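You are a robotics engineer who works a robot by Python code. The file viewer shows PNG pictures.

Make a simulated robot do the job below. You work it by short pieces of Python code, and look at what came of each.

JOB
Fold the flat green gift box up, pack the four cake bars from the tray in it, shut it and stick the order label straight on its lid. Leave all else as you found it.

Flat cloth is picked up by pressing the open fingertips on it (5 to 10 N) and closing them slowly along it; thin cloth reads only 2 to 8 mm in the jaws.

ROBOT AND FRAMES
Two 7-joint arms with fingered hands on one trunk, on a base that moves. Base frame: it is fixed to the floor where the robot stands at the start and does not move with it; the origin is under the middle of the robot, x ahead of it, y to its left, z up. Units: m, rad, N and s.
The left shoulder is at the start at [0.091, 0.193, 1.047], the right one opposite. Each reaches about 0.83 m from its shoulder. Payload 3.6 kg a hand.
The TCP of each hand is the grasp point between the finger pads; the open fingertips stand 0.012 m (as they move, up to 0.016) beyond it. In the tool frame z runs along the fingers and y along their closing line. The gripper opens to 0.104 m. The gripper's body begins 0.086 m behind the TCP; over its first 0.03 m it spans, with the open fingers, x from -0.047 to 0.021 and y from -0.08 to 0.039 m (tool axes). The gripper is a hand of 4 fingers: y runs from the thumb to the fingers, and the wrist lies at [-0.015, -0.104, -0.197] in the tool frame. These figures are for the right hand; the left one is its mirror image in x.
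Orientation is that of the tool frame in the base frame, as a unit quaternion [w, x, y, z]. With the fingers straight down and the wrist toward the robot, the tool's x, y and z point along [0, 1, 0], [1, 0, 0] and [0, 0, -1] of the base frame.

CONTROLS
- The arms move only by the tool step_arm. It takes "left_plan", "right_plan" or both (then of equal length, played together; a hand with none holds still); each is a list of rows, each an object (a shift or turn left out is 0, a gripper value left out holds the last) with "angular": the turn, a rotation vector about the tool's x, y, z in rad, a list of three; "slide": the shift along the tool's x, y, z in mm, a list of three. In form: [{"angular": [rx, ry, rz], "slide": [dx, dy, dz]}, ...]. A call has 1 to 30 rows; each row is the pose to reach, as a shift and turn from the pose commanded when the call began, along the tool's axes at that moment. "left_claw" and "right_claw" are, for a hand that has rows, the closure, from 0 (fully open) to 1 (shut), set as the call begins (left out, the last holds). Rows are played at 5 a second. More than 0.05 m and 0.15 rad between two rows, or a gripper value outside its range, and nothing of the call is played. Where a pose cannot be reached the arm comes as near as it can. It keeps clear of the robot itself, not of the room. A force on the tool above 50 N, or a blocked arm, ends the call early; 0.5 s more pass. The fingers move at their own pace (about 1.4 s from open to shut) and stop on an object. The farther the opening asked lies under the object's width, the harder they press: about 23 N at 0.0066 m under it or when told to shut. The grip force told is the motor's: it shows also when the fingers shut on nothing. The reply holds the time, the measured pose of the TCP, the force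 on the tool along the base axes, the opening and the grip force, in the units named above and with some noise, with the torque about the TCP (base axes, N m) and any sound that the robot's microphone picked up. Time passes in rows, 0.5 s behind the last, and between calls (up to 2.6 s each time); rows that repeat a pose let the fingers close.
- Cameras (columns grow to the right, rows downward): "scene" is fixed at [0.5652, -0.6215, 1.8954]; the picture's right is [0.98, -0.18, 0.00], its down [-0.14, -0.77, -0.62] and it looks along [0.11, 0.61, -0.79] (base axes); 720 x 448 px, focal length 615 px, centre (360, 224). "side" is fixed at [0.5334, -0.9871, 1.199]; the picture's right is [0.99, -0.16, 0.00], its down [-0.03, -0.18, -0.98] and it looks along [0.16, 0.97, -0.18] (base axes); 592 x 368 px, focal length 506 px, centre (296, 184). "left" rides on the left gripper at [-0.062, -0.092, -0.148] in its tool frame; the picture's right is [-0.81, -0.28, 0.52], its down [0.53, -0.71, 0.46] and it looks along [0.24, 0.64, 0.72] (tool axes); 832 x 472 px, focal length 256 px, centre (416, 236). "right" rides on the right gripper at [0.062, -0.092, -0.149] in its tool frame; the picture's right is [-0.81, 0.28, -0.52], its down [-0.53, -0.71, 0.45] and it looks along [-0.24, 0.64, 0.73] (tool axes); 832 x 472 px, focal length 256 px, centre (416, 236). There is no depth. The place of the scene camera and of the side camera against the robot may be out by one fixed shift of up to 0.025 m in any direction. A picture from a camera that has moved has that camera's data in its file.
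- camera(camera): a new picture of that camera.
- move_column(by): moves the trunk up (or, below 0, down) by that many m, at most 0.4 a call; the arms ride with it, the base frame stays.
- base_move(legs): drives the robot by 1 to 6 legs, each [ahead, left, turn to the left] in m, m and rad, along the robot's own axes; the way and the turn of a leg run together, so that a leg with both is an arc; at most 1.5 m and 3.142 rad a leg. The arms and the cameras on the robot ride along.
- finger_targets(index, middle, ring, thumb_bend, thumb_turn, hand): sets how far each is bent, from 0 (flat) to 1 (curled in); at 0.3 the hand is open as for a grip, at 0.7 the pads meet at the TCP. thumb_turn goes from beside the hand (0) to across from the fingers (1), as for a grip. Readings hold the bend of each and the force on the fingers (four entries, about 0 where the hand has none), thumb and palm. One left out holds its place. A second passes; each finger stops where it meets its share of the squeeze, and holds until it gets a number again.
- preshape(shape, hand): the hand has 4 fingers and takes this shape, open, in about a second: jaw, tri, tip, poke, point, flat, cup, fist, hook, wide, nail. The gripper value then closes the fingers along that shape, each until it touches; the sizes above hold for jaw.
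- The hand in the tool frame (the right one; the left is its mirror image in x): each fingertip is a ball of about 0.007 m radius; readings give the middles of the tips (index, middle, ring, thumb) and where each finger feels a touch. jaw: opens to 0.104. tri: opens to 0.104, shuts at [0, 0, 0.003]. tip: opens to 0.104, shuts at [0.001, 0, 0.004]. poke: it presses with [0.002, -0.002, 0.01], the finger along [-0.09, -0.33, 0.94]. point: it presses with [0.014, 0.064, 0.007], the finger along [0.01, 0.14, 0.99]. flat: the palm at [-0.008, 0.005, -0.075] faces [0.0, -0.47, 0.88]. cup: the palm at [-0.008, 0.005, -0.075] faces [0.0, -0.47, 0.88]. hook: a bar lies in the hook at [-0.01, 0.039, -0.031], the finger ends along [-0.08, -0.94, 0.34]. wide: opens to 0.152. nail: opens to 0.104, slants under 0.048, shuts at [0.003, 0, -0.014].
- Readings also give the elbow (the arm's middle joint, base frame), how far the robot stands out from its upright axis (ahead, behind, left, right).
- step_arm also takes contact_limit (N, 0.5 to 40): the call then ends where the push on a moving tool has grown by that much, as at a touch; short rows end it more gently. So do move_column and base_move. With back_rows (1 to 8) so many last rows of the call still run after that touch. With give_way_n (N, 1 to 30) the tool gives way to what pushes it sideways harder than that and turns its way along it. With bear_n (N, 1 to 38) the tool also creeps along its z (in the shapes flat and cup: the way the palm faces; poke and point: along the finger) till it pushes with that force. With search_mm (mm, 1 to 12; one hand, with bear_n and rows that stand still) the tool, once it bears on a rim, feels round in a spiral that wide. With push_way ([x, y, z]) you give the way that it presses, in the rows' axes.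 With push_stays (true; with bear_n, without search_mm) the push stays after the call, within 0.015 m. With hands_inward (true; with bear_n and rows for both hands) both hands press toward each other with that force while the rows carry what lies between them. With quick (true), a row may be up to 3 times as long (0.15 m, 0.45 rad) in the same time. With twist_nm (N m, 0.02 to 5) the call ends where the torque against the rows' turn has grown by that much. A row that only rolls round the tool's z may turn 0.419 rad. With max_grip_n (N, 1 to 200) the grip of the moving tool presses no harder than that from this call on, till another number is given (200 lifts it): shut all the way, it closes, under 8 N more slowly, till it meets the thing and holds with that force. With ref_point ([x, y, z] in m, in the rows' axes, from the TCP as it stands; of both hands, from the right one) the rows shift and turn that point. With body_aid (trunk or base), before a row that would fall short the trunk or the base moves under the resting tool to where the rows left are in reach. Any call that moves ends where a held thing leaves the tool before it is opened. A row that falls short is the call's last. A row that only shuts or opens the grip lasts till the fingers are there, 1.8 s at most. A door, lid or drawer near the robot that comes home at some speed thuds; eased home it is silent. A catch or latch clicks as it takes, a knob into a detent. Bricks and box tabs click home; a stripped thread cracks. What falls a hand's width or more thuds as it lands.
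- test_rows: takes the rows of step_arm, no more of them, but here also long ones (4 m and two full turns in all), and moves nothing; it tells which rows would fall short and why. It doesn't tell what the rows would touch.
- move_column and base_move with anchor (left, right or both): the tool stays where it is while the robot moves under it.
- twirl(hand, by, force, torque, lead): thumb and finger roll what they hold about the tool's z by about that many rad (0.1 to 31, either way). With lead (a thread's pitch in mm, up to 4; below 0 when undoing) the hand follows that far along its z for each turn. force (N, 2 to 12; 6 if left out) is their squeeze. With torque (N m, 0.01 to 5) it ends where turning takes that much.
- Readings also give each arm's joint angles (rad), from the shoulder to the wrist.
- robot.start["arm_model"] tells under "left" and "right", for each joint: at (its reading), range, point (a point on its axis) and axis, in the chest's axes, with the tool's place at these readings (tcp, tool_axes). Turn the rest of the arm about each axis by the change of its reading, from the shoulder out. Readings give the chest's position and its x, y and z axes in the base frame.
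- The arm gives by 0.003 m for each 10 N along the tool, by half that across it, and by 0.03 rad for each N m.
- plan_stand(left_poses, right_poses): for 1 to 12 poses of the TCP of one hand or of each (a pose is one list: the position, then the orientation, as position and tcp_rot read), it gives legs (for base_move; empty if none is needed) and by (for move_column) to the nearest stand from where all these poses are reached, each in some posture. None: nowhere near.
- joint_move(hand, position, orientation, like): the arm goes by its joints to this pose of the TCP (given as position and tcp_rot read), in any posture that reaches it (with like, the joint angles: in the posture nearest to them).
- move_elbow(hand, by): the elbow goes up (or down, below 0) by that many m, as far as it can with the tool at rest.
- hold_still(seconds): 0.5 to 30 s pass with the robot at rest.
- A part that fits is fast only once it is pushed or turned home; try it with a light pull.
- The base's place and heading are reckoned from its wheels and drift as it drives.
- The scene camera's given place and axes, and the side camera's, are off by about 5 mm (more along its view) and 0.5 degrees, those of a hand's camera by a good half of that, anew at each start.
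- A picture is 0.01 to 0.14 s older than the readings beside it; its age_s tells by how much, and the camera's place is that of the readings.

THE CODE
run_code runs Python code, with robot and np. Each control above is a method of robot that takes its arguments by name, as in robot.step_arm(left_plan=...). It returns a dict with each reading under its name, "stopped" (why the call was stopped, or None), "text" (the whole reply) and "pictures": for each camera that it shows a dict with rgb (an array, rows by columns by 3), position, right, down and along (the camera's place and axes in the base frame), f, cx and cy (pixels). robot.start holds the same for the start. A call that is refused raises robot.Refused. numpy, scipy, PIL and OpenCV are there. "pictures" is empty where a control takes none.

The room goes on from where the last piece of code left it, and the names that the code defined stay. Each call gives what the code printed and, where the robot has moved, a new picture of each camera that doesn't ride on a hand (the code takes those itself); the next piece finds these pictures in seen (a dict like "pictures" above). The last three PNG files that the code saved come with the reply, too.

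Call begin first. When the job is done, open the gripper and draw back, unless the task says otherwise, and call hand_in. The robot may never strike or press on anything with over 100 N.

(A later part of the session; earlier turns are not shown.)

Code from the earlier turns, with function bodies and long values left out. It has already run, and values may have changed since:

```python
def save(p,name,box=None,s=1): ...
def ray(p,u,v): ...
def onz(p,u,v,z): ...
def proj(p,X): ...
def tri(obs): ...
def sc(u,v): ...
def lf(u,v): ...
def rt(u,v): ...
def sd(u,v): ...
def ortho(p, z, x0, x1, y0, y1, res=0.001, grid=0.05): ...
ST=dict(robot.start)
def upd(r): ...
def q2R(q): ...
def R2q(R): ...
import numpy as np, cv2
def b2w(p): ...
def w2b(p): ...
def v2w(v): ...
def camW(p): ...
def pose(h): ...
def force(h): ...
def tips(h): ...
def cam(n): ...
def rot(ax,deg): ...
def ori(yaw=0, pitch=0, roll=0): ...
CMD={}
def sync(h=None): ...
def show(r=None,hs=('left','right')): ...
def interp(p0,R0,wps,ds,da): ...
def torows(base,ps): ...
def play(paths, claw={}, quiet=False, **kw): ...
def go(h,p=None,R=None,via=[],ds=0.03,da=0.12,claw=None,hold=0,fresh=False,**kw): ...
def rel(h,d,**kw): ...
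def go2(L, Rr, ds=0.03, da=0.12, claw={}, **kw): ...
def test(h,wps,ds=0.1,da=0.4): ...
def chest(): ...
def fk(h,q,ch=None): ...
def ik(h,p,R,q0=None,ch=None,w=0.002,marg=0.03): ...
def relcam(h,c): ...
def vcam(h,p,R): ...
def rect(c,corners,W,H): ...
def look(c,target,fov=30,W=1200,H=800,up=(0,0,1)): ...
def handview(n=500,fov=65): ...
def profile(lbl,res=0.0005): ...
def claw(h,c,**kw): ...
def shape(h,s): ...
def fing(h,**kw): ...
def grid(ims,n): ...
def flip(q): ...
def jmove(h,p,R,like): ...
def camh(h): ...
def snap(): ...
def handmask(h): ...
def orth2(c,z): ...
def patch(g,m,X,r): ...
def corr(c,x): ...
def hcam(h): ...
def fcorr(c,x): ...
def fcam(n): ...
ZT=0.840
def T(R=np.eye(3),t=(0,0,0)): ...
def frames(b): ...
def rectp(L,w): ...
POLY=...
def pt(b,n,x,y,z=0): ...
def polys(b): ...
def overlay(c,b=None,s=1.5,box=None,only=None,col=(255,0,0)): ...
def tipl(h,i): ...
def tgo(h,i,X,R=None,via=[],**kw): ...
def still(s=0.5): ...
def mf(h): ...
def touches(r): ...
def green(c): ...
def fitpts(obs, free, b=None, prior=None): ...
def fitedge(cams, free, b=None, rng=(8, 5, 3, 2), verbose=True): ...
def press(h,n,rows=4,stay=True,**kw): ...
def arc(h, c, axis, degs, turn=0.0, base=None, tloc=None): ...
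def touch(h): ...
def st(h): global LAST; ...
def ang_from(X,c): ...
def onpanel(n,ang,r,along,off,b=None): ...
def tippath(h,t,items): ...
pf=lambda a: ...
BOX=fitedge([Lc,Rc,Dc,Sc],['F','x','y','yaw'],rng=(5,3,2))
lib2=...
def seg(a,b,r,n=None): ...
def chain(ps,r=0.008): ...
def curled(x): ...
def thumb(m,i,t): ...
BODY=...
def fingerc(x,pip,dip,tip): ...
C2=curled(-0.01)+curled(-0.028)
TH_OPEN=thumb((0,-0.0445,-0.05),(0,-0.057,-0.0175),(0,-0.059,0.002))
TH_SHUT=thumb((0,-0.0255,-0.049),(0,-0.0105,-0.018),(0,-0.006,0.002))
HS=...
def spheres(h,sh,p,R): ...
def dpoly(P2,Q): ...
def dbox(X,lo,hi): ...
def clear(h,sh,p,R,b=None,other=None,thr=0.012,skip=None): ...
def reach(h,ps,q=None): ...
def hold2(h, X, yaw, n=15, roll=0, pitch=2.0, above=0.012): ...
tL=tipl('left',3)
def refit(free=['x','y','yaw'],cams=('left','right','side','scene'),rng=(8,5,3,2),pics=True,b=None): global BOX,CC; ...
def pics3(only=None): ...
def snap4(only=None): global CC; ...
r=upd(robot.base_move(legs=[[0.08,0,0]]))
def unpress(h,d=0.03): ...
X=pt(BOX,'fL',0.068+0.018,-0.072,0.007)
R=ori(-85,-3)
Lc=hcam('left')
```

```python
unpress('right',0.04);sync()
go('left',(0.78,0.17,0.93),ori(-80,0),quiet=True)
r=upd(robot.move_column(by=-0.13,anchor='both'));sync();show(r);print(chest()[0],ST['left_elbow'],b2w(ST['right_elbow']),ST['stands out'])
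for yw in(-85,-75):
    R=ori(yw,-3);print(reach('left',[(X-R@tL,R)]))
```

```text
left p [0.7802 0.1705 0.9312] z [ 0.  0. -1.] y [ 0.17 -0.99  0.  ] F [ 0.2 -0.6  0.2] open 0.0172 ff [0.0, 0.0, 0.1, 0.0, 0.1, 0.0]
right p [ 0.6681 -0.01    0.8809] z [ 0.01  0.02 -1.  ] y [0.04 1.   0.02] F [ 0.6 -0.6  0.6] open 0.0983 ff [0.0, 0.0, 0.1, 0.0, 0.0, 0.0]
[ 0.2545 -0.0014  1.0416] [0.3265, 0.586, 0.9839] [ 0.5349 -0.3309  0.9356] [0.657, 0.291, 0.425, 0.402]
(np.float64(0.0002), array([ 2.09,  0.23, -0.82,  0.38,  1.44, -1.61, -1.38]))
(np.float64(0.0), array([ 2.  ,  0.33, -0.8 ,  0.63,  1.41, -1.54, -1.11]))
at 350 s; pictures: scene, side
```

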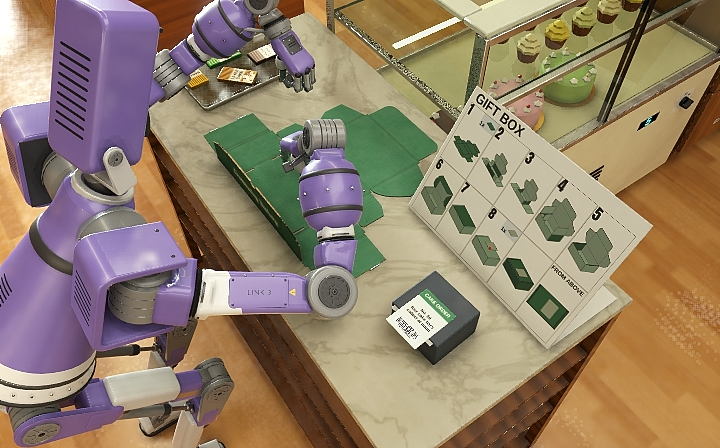

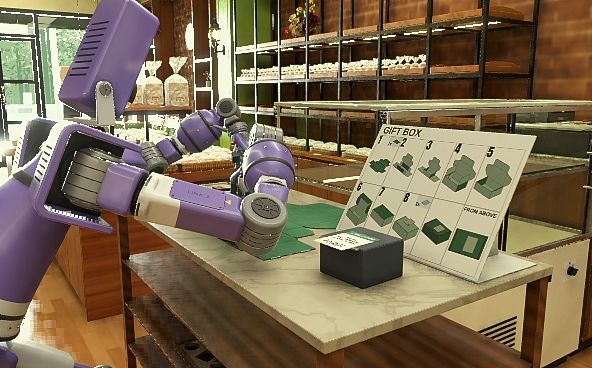

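```python
def elb(): print('elbows',b2w(ST['left_elbow']).round(3),b2w(ST['right_elbow']).round(3))
r=upd(robot.move_elbow(hand='right',by=0.12));show(r,['right'])
r=upd(robot.move_elbow(hand='left',by=0.06));show(r,['left']);elb();sync()
hold2('right',(0.67,-0.01,0.843),88,20,pitch=1.3);elb()
X=pt(BOX,'fL',0.068+0.018,-0.070,0.007);R=ori(-78,-3)
tgo('left',3,X+[0,0,0.03],R,quiet=True);sync('left')
tgo('left',3,X+[0,0,0.004],R,quiet=True)
press('left',2,6,stay=False);st('left');print(ST['left_joint angles']);elb()
Lc=hcam('left');save(overlay(Lc),'a.png')
```

```text
right p [ 0.6683 -0.0097  0.8793] z [ 0.    0.02 -1.  ] y [0.04 1.   0.02] F [-0.1 -0.4  0.3] open 0.0983 ff [0.0, 0.0, 0.1, 0.1, 0.1, 0.0]
left p [0.7804 0.1704 0.9308] z [ 0.  0. -1.] y [ 0.17 -0.99  0.  ] F [0.7 0.3 0.1] open 0.0172 ff [0.1, 0.0, 0.1, 0.0, 0.1, 0.0]
elbows [0.521 0.38  1.047] [ 0.529 -0.367  1.056]
right F [ 0.58 -1.64 20.78] idx [0.6707 0.0459 0.8474] thb [ 0.668  -0.0675  0.8493] ff [12.3, 0.1, 0.0, 0.0, 8.1, 0.0] right_touch: [[0.0031, 0.0581, 0.0095], -, -, [0.0013, -0.0642, 0.0068]] []
elbows [0.524 0.379 1.045] [ 0.536 -0.363  1.038]
left F [ 0.47 -0.02  1.39] idx [0.8562 0.1666 0.8763] thb [0.8571 0.1797 0.8477] ff [0.1, 0.1, 0.0, 0.0, 1.2, 0.0] left_touch: [-, -, -, [-0.0001, -0.0224, -0.0074]] []
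[2.119, 0.37, -1.267, 0.576, 1.847, -1.429, -1.19]
elbows [0.572 0.277 1.022] [ 0.536 -0.363  1.038]
at 372 s; pictures: scene, side, a.png
```

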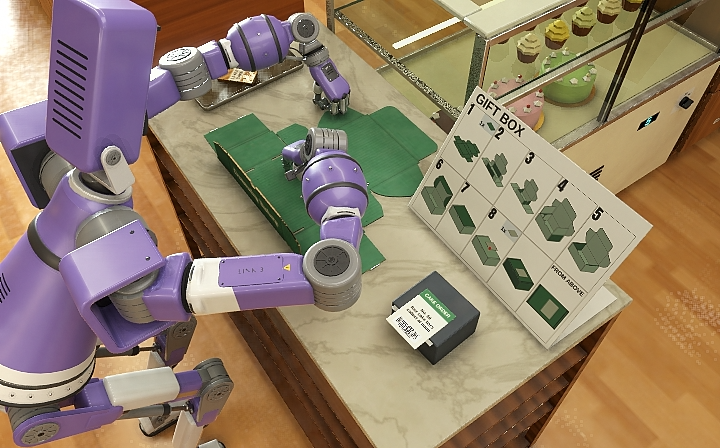

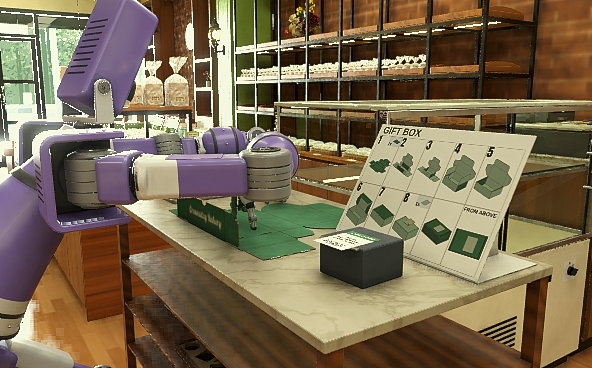

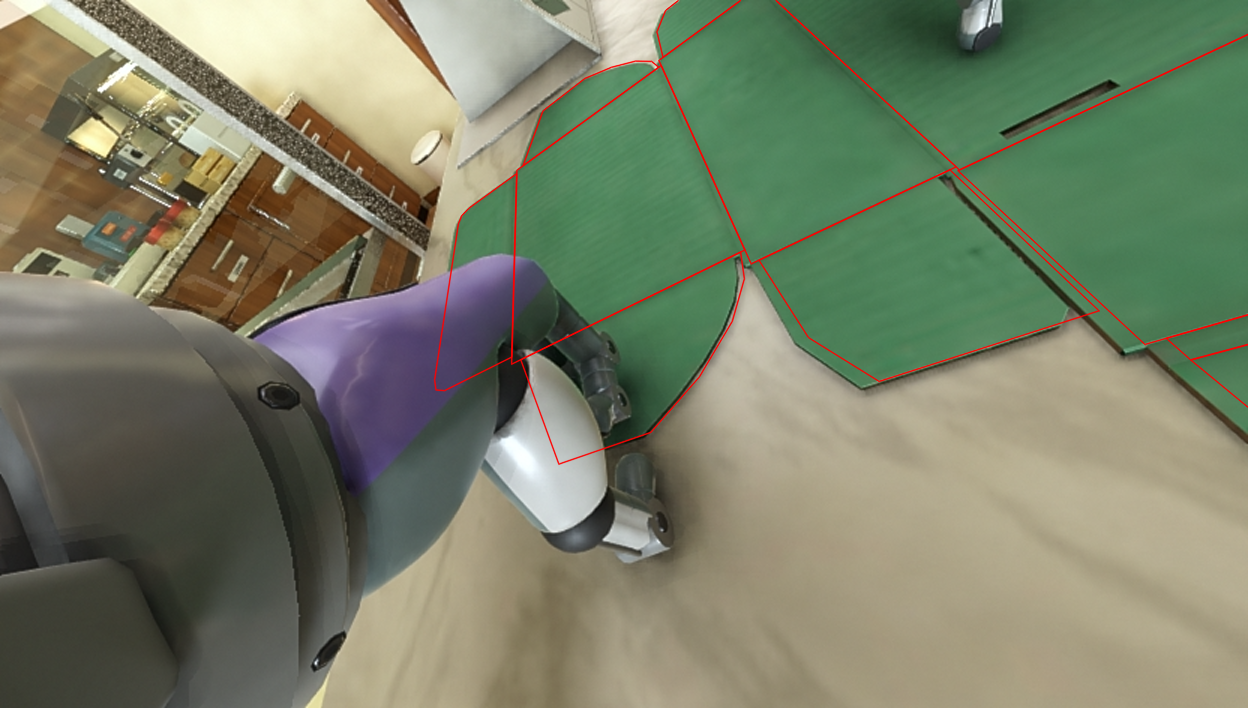

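```python
rel('left',(0.008,-0.005,0),ds=0.002,quiet=True,bear_n=2); st('left')
for i in range(6):
    rel('left',(0,-0.002,0),ds=0.001,quiet=True,bear_n=2); st('left')
    if mf('left')[1]>3.8: break
print(mf('right'))
Lc=hcam('left');save(overlay(Lc),'a.png')
```

```text
left F [-0.9  -0.07  2.03] idx [0.8634 0.1617 0.8759] thb [0.8631 0.1758 0.8484] ff [0.1, 0.1, 0.0, 0.0, 2.4, 0.0] left_touch: [-, -, -, [0.0002, -0.0221, -0.0076]] []
left F [-0.4   1.17  2.62] idx [0.8649 0.1606 0.876 ] thb [0.8652 0.175  0.8485] ff [0.0, 0.0, 0.0, 0.1, 2.5, 0.0] left_touch: [-, -, -, [0.0004, -0.0224, -0.008]] []
left F [-0.08  0.64  0.74] idx [0.8635 0.1569 0.8752] thb [0.8636 0.1711 0.8464] ff [0.0, 0.1, 0.1, 0.1, 1.2, 0.0] left_touch: [-, -, -, [-0.0003, -0.0234, -0.0085]] []
left F [-0.87  2.31  3.12] idx [0.8635 0.1557 0.8764] thb [0.8636 0.1699 0.8476] ff [0.0, 0.1, 0.0, 0.0, 4.2, 0.0] left_touch: [-, -, -, [-0.0013, -0.0221, -0.0093]] []
left F [-0.92  4.37  3.64] idx [0.8627 0.1546 0.8759] thb [0.8624 0.1702 0.8467] ff [0.0, 0.1, 0.0, 0.1, 6.0, 0.1] left_touch: [-, -, -, [-0.0021, -0.0209, -0.0085]] []
[ 2.0995 -1.755  20.74  ]
at 384 s; pictures: scene, side, a.png
```

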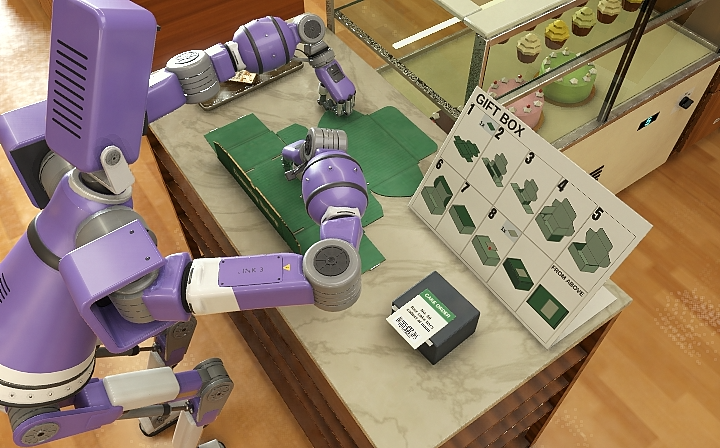

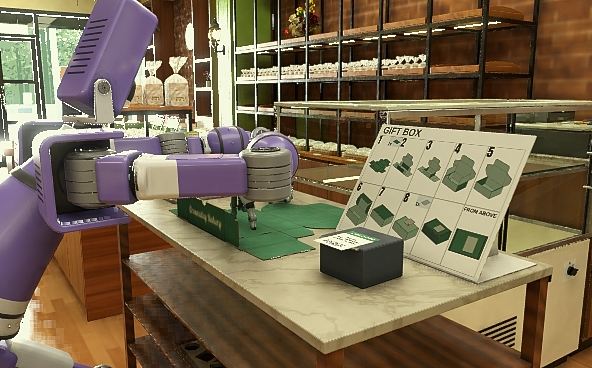

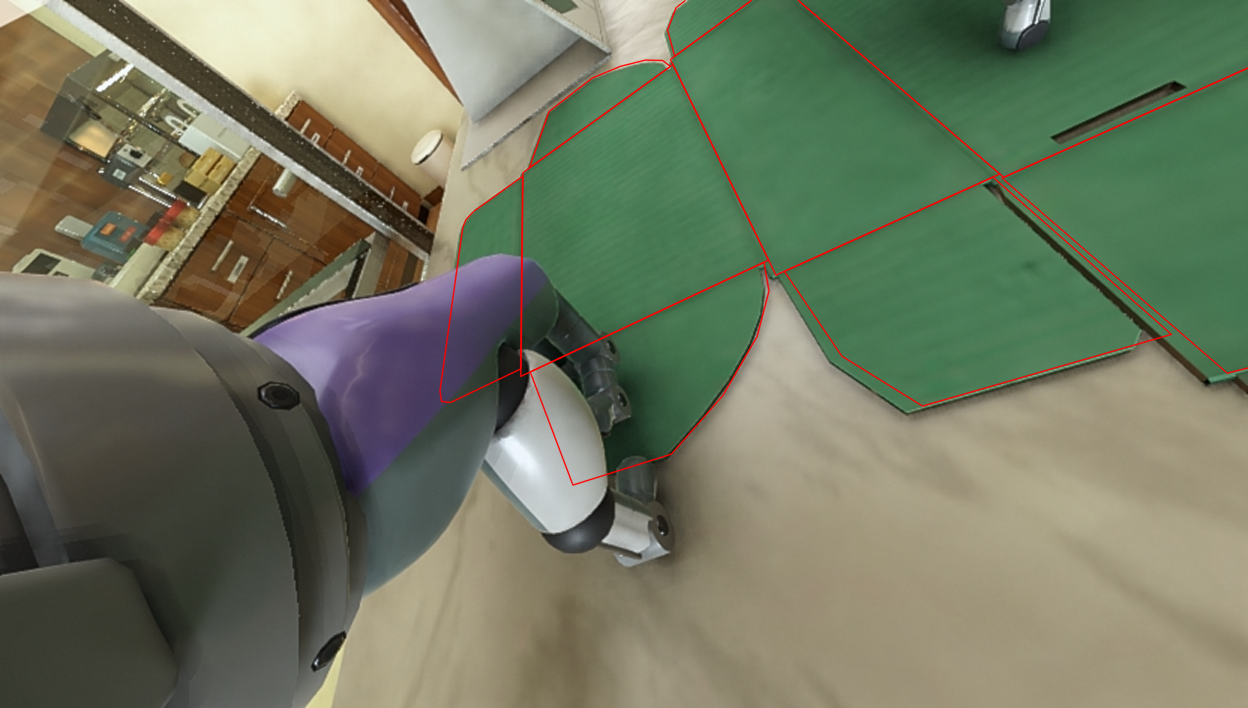

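```python
nailL=np.array([0.002,-0.0214,-0.0075]);hf=pt(BOX,'fL',0,-0.075);base0=CMD['left'];print(hf)
for degs in([1,2,3,4,5,6],[8,10,12,14,16],[19,22,25,28,31],[34,37,40,43,46]):
    play({'left':arc('left',hf,(1,0,0),degs,0,base0,nailL)},quiet=True); st('left')
snap4()
```

```text
[0.8629 0.094  0.841 ]
left F [ 0.35  2.2  -0.31] idx [0.8629 0.154  0.8825] thb [0.8633 0.1694 0.8527] ff [0.0, 0.1, 0.0, 0.0, 2.4, 0.1] left_touch: [-, -, -, [-0.0061, -0.0219, -0.0078]] []
left F [-0.09  3.96 -0.18] idx [0.8645 0.1512 0.8937] thb [0.8649 0.1666 0.8639] ff [0.0, 0.1, 0.0, 0.0, 4.0, 0.0] left_touch: [-, -, -, [-0.0069, -0.0235, -0.0071]] []
left F [-0.31 -0.41 -0.05] idx [0.8638 0.1433 0.9115] thb [0.8647 0.1574 0.8832] ff [0.0, 0.0, 0.1, 0.1, 0.1, 0.0] None []
left F [ 0.26 -0.15 -0.11] idx [0.8642 0.134  0.928 ] thb [0.8651 0.148  0.8996] ff [0.1, 0.0, 0.0, 0.0, 0.0, 0.0] None []
at 398 s; pictures: scene, side, a.png, b.png, c.png
```

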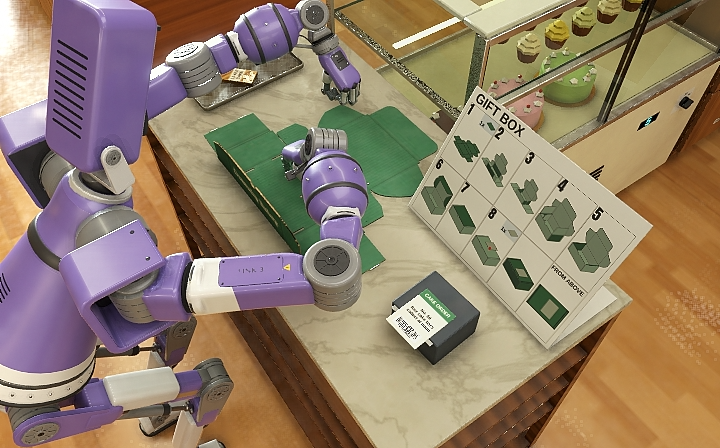

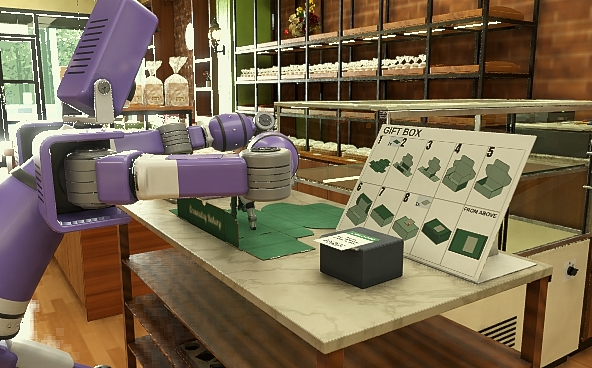

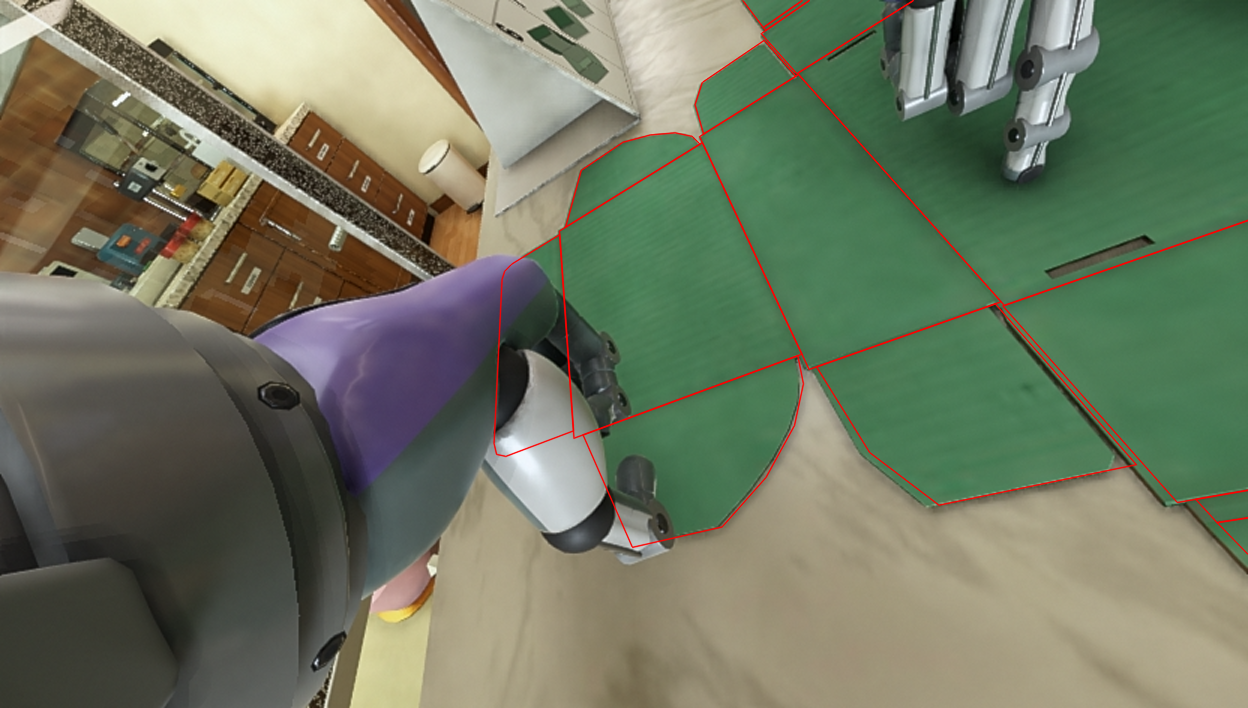

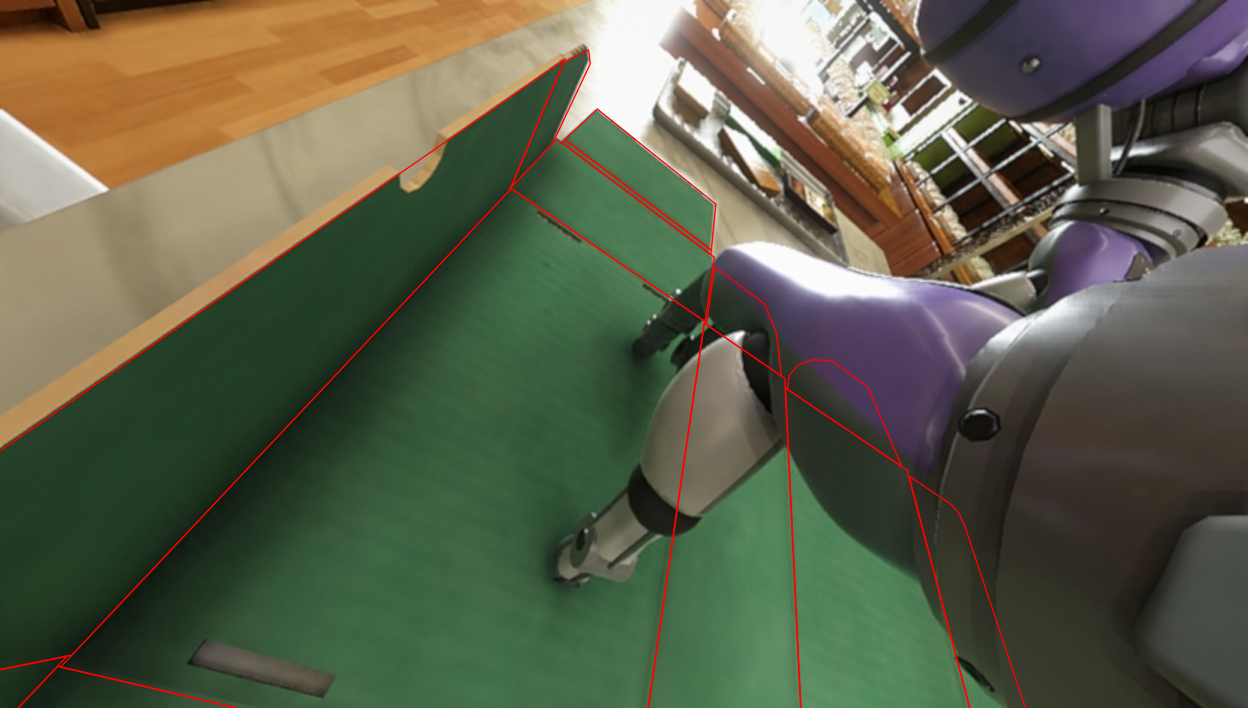

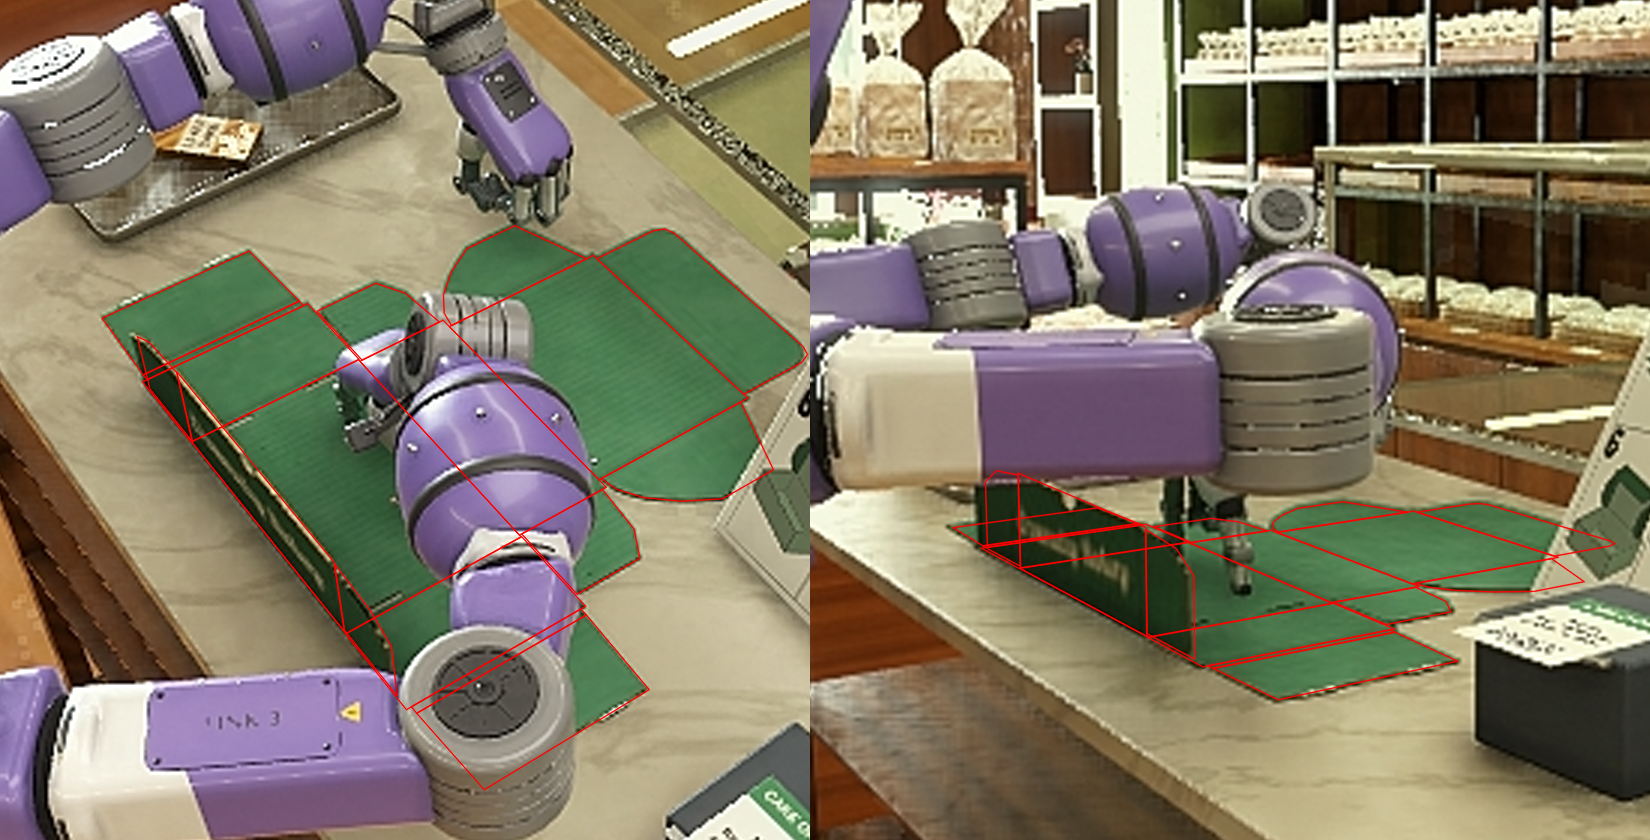

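```python
sync('left');tgo('left',3,(0.84,0.21,0.91),ori(-80,-3),quiet=True)
unpress('right',0.04)
Rr=ori(55,1.3);print(reach('right',[((0.835,-0.01,0.87),Rr)]),clear('right','tip',np.array([0.835,-0.01,0.86]),Rr))
hold2('right',(0.835,-0.01,0.843),55,15,pitch=1.3);elb()
def nail_in(h,X,R,d,lim=4.0,first=0.006,n=8):
    # X: start of tip on the table; d: unit direction
    d=np.array(d,float)
    tgo(h,3,np.array(X)+[0,0,0.02],R,quiet=True);sync(h)
    tgo(h,3,np.array(X)+[0,0,0.003],R,quiet=True)
    press(h,2,6,stay=False);st(h)
    for i in range(n):
        rel(h,d*(first if i==0 else 0.002),ds=0.001 if i else 0.002,quiet=True,bear_n=2); st(h)
        if -mf(h)@d>lim: break
R=ori(-85,-3);X=np.array([0.862,0.180,0.848]);print(reach('left',[(X-R@tL,R)]))
nail_in('left',X,R,(0,-1,0),4.5)
elb()
```

```text
(np.float64(0.0), array([ 2.28,  0.42, -1.6 ,  1.23,  1.75, -0.94, -0.19])) {'B': (11, [0, -59, 2]), 'lid': (7, [0, -59, 2]), 'table': (9, [0, -59, 2])}
right F [ 0.73 -0.68 16.34] idx [0.867  0.0323 0.8475] thb [ 0.8021 -0.0592  0.8491] ff [5.4, 0.0, 0.1, 0.0, 11.4, 0.0] right_touch: [[0.0035, 0.0574, 0.0095], -, -, [0.0007, -0.0617, 0.0074]] []
elbows [0.561 0.309 1.043] [ 0.566 -0.296  1.047]
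(np.float64(0.002), array([ 2.16,  0.19, -1.21,  0.2 ,  1.8 , -1.54, -1.48]))
!! off target left 0.016 0.005
left F [ 0.12 -0.47  0.45] idx [0.8568 0.1645 0.8916] thb [0.8598 0.1784 0.8633] ff [0.0, 0.1, 0.1, 0.0, 0.1, 0.0] None []
left F [-0.09  0.16  0.16] idx [0.8583 0.1579 0.8879] thb [0.8612 0.1718 0.8596] ff [0.1, 0.1, 0.0, 0.0, 0.0, 0.0] None []
left F [-0.09 -0.22 -0.46] idx [0.8582 0.156  0.8856] thb [0.8611 0.1699 0.8573] ff [0.1, 0.0, 0.0, 0.0, 0.0, 0.1] None []
left F [-0.2  -0.26  0.17] idx [0.8582 0.1551 0.886 ] thb [0.8611 0.1689 0.8577] ff [0.0, 0.0, 0.0, 0.1, 0.1, 0.0] None []
left F [ 0.01 -0.04 -0.17] idx [0.8579 0.1536 0.8821] thb [0.8608 0.1674 0.8538] ff [0.1, 0.1, 0.0, 0.0, 0.0, 0.0] None []
left F [0.16 0.54 0.2 ] idx [0.8584 0.1498 0.8809] thb [0.8614 0.1637 0.8526] ff [0.1, 0.0, 0.0, 0.1, 0.0, 0.0] None []
left F [0.12 0.41 0.53] idx [0.8586 0.1482 0.8782] thb [0.8615 0.1621 0.8499] ff [0.0, 0.1, 0.1, 0.0, 0.7, 0.1] left_touch: [-, -, -, [0.0, -0.0236, -0.0067]] []
left F [0.02 0.87 2.39] idx [0.8586 0.1472 0.8785] thb [0.8615 0.1611 0.8502] ff [0.0, 0.0, 0.0, 0.0, 2.5, 0.0] left_touch: [-, -, -, [0.0, -0.0225, -0.0076]] []
left F [-0.44  0.15  1.24] idx [0.8577 0.1449 0.8784] thb [0.8607 0.1588 0.8501] ff [0.0, 0.0, 0.0, 0.0, 1.3, 0.0] left_touch: [-, -, -, [0.0005, -0.0237, -0.0074]] []
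elbows [0.585 0.19  1.046] [ 0.568 -0.292  1.043]
at 433 s; pictures: scene, side
```

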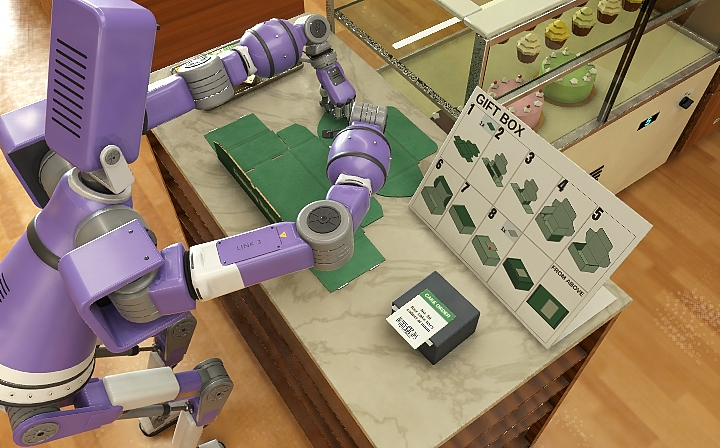

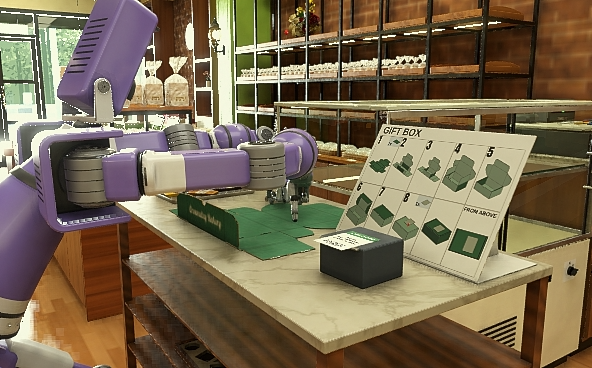

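```python
sync('left');rel('left',(-0.01,0.005,0.02),quiet=True)
print(chest()[0])
R=ori(-79,-3);X=np.array([0.860,0.180,0.848]);print(reach('left',[(X-R@tL,R)]))
tgo('left',3,(0.84,0.19,0.88),ori(-75,-3),quiet=True)
def nail_in(h,X,R,d,lim=4.0,first=0.006,n=8):
    d=np.array(d,float)
    tgo(h,3,np.array(X)+[0,0,0.02],R,quiet=True);sync(h)
    tgo(h,3,np.array(X)+[0,0,0.003],R,quiet=True)
    press(h,2,6,stay=False);st(h)
    if tips(h)[3][2]>0.8495: print('not on table');return False
    for i in range(n):
        rel(h,d*(first if i==0 else 0.002),ds=0.001 if i else 0.002,quiet=True,bear_n=2); st(h)
        if -mf(h)@d>lim: return True
nail_in('left',X,R,(0,-1,0),4.5)
elb();print(ST['left_joint angles'])
```

```text
!! off target left 0.0197 0.003
[ 0.2527 -0.0017  1.0473]
(np.float64(0.004), array([ 2.18,  0.13, -1.12,  0.06,  1.71, -1.53, -1.46]))
!! off target left 0.04 0.165
!! off target left 0.0188 0.008
left F [-0.02 -0.07 -0.11] idx [0.8632 0.163  0.8911] thb [0.8643 0.177  0.8628] ff [0.0, 0.0, 0.0, 0.0, 0.0, 0.0] None []
not on table
elbows [0.582 0.205 1.054] [ 0.567 -0.29   1.043]
[2.21, 0.126, -1.11, 0.061, 1.696, -1.539, -1.443]
at 441 s; pictures: scene, side
```

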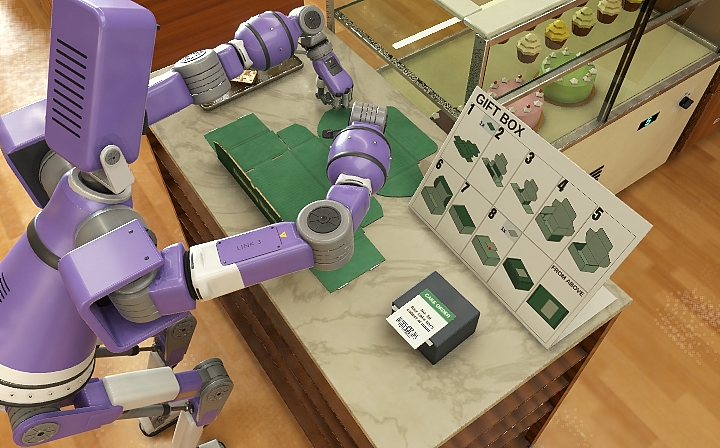

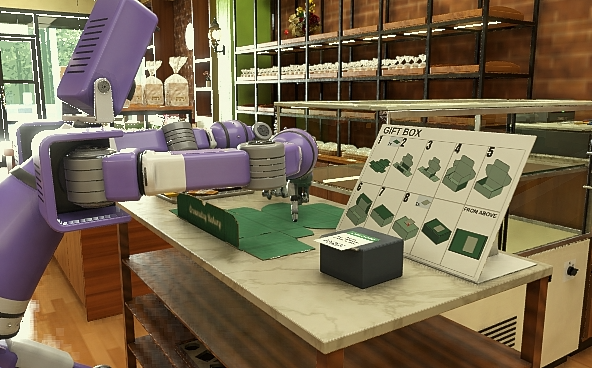

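```python
sync('left');rel('left',(0,0.03,0.05),ds=0.015,quiet=True);sync('left');rel('left',(0,0.02,0.06),ds=0.015);print(ST['left_joint angles'])
sync('left')
p=np.array([0.79,0.22,0.98]);R=ori(-75,-3)
q,e,ea=ik('left',p,R,[2.119,0.37,-1.267,0.9,1.847,-1.429,-1.19]);print(q,e,ea)
print(test('left',[(p,R)]))
```

```text
!! off target left 0.0204 0.0
!! off target left 0.0523 0.007
  > left hand out of reach, approached as far as the arm can: row 2 (row 2: the arm is stretched; short by 0.013 m and 0.0 rad)
  > left joints allow a turn about the tool's z of: [0.0, 0.0]
left p [0.8671 0.1745 0.8894] z [-0.01  0.06 -1.  ] y [ 0.19 -0.98 -0.06] F [-0.5 -1.2  0.6] open 0.0174 ff [0.0, 0.1, 0.1, 0.0, 0.1, 0.1]
[2.267, 0.23, -1.203, 0.215, 1.791, -1.599, -1.356]
[ 2.3109  0.7202 -1.2079  1.0711  1.9081 -1.6194 -0.8541] 1.4037011589471217e-05 6.168537359954692e-05
every row is in reach
left fingertips at the last pose, as now bent (base frame): [[0.595, 0.582, 1.026], [0.612, 0.583, 1.028], [0.623, 0.595, 1.036], [0.589, 0.595, 0.997]]
at 446 s; pictures: scene, side
```

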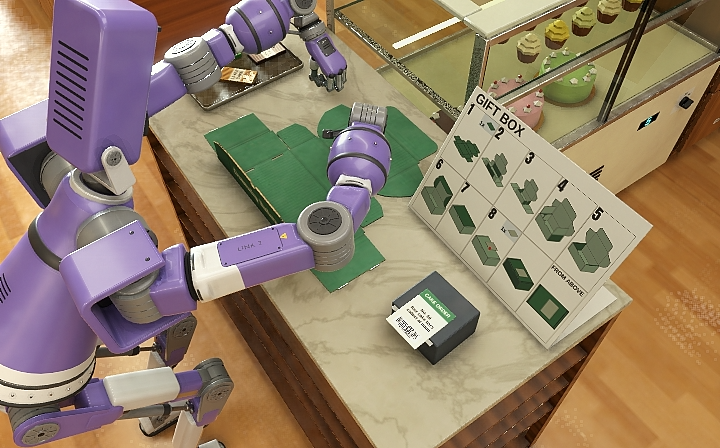

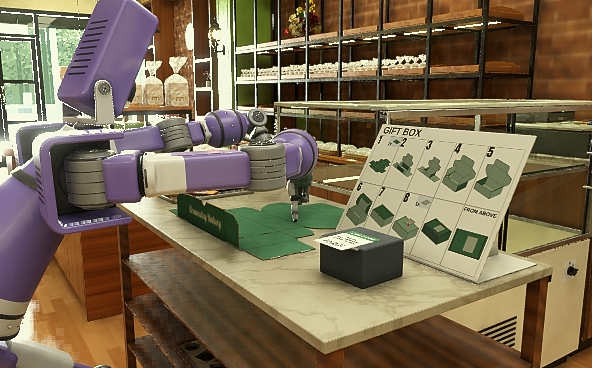

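```python
sync('left');go('left',(0.79,0.2,0.92),ori(-75,-3),ds=0.012);print(ST['left_joint angles']);sync('left')
for yw in(-78,-75,-72):
  for x in(0.857,0.862):
    R=ori(yw,-3);print(yw,x,reach('left',[(np.array([x,0.18,0.848])-R@tL,R)]))
```

```text
> left joints allow a turn about the tool's z of: [0.698, -3.491]
left p [0.787  0.2008 0.9214] z [-0.01  0.05 -1.  ] y [ 0.25 -0.97 -0.06] F [-1.  -0.4  0.6] open 0.0174 ff [0.0, 0.0, 0.1, 0.0, 0.0, 0.0]
[2.093, 0.728, -1.047, 1.215, 1.772, -1.559, -0.806]
-78 0.857 (np.float64(0.0001), array([ 2.08,  0.35, -1.11,  0.57,  1.7 , -1.47, -1.18]))
-78 0.862 (np.float64(0.0001), array([ 2.1 ,  0.31, -1.11,  0.47,  1.7 , -1.48, -1.24]))
-75 0.857 (np.float64(0.0), array([ 2.07,  0.38, -1.11,  0.63,  1.69, -1.44, -1.11]))
-75 0.862 (np.float64(0.0001), array([ 2.09,  0.34, -1.11,  0.55,  1.69, -1.44, -1.15]))
-72 0.857 (np.float64(0.0), array([ 2.06,  0.4 , -1.11,  0.68,  1.68, -1.41, -1.04]))
-72 0.862 (np.float64(0.0), array([ 2.07,  0.37, -1.11,  0.61,  1.68, -1.41, -1.07]))
at 450 s; pictures: scene, side
```

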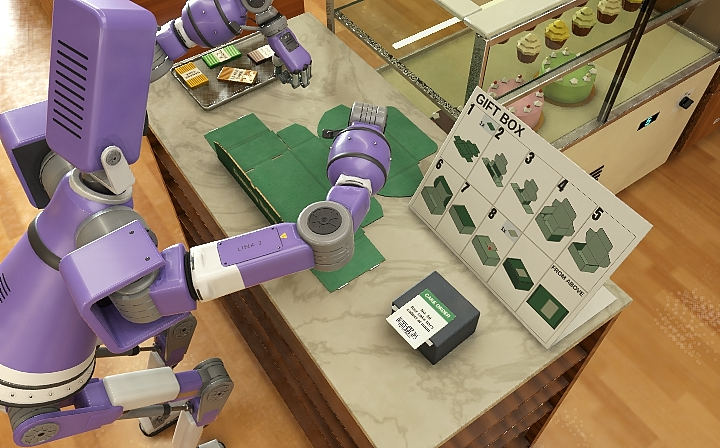

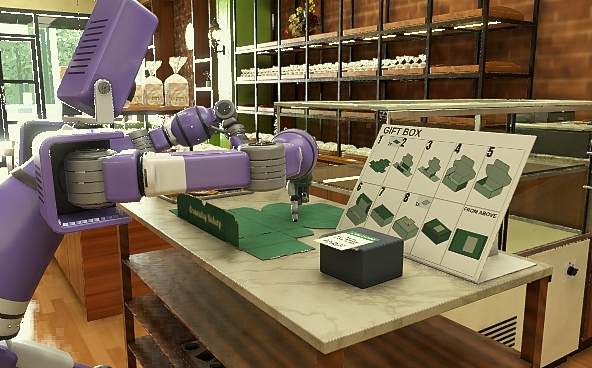

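```python
R=ori(-78,-3);X=np.array([0.860,0.180,0.848])
tgo('left',3,(0.83,0.19,0.88),R,quiet=True,ds=0.015);sync('left')
ok=nail_in('left',X,R,(0,-1,0),5)
elb();print(ST['left_joint angles'])
if ok:
    hf=pt(BOX,'fL',0,-0.075);base0=CMD['left']
    for degs in([1,2,3,4,5,6],[8,10,12,14,16],[19,22,25,28,31],[34,37,40,43,46],[49,52,55]):
        play({'left':arc('left',hf,(1,0,0),degs,0,base0,nailL)},quiet=True); st('left')
        if ST['left_finger forces'][4]<0.4: break
snap4()
```

```text
left F [-0.17  0.46  2.47] idx [0.8589 0.1661 0.8752] thb [0.8595 0.1802 0.8474] ff [0.1, 0.1, 0.1, 0.0, 2.7, 0.0] left_touch: [-, -, -, [0.0, -0.0234, -0.0085]] []
left F [-0.67  1.21  2.72] idx [0.8571 0.1612 0.876 ] thb [0.8577 0.1753 0.8482] ff [0.0, 0.0, 0.0, 0.1, 2.8, 0.0] left_touch: [-, -, -, [-0.0003, -0.0231, -0.0081]] []
left F [-0.26  1.24  2.6 ] idx [0.8586 0.159  0.8754] thb [0.859  0.173  0.8479] ff [0.1, 0.0, 0.1, 0.0, 2.8, 0.0] left_touch: [-, -, -, [0.0001, -0.0232, -0.0076]] []
left F [0.69 0.08 1.22] idx [0.858  0.1558 0.8758] thb [0.8587 0.1696 0.847 ] ff [0.1, 0.0, 0.0, 0.1, 1.1, 0.0] left_touch: [-, -, -, [-0.0001, -0.023, -0.0081]] []
left F [-0.51  2.12  2.5 ] idx [0.8583 0.1551 0.8758] thb [0.859 0.169 0.847] ff [0.0, 0.0, 0.0, 0.0, 3.8, 0.0] left_touch: [-, -, -, [-0.0003, -0.0221, -0.0096]] []
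left F [-0.32  4.41  3.63] idx [0.8577 0.1545 0.8772] thb [0.8577 0.1695 0.8488] ff [0.1, 0.1, 0.0, 0.1, 6.0, 0.0] left_touch: [-, -, -, [-0.0013, -0.0217, -0.0086]] []
left F [-0.23  6.02  3.9 ] idx [0.8585 0.1542 0.8775] thb [0.8585 0.1691 0.8491] ff [0.0, 0.1, 0.0, 0.0, 8.4, 0.0] left_touch: [-, -, -, [-0.0017, -0.0223, -0.0082]] []
elbows [0.576 0.265 1.01 ] [ 0.565 -0.294  1.043]
[2.073, 0.323, -1.087, 0.564, 1.669, -1.461, -1.166]
left F [-0.32  5.01  0.18] idx [0.8589 0.153  0.8817] thb [0.8588 0.1699 0.8529] ff [0.1, 0.0, 0.1, 0.0, 5.5, 0.1] left_touch: [-, -, -, [-0.0049, -0.023, -0.0075]] []
left F [1.23 6.25 0.25] idx [0.858  0.1503 0.8928] thb [0.859  0.1669 0.8621] ff [0.0, 0.0, 0.1, 0.0, 6.2, 0.0] left_touch: [-, -, -, [-0.0056, -0.0235, -0.006]] []
left F [0.78 7.28 2.21] idx [0.8588 0.1434 0.9119] thb [0.8588 0.1596 0.8816] ff [0.0, 0.1, 0.1, 0.0, 7.6, 0.1] left_touch: [-, -, -, [-0.0059, -0.0242, -0.0059]] []
left F [-0.1   6.07  3.99] idx [0.8583 0.1321 0.9279] thb [0.858  0.1482 0.8983] ff [0.1, 0.1, 0.0, 0.0, 7.1, 0.0] left_touch: [-, -, -, [-0.007, -0.0232, -0.0071]] []
left F [0.53 4.2  3.94] idx [0.8588 0.1224 0.9363] thb [0.8586 0.138  0.9075] ff [0.0, 0.1, 0.0, 0.0, 5.6, 0.0] left_touch: [-, -, -, [-0.0057, -0.0223, -0.0069]] []
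at 486 s; pictures: scene, side, a.png, b.png, c.png
```

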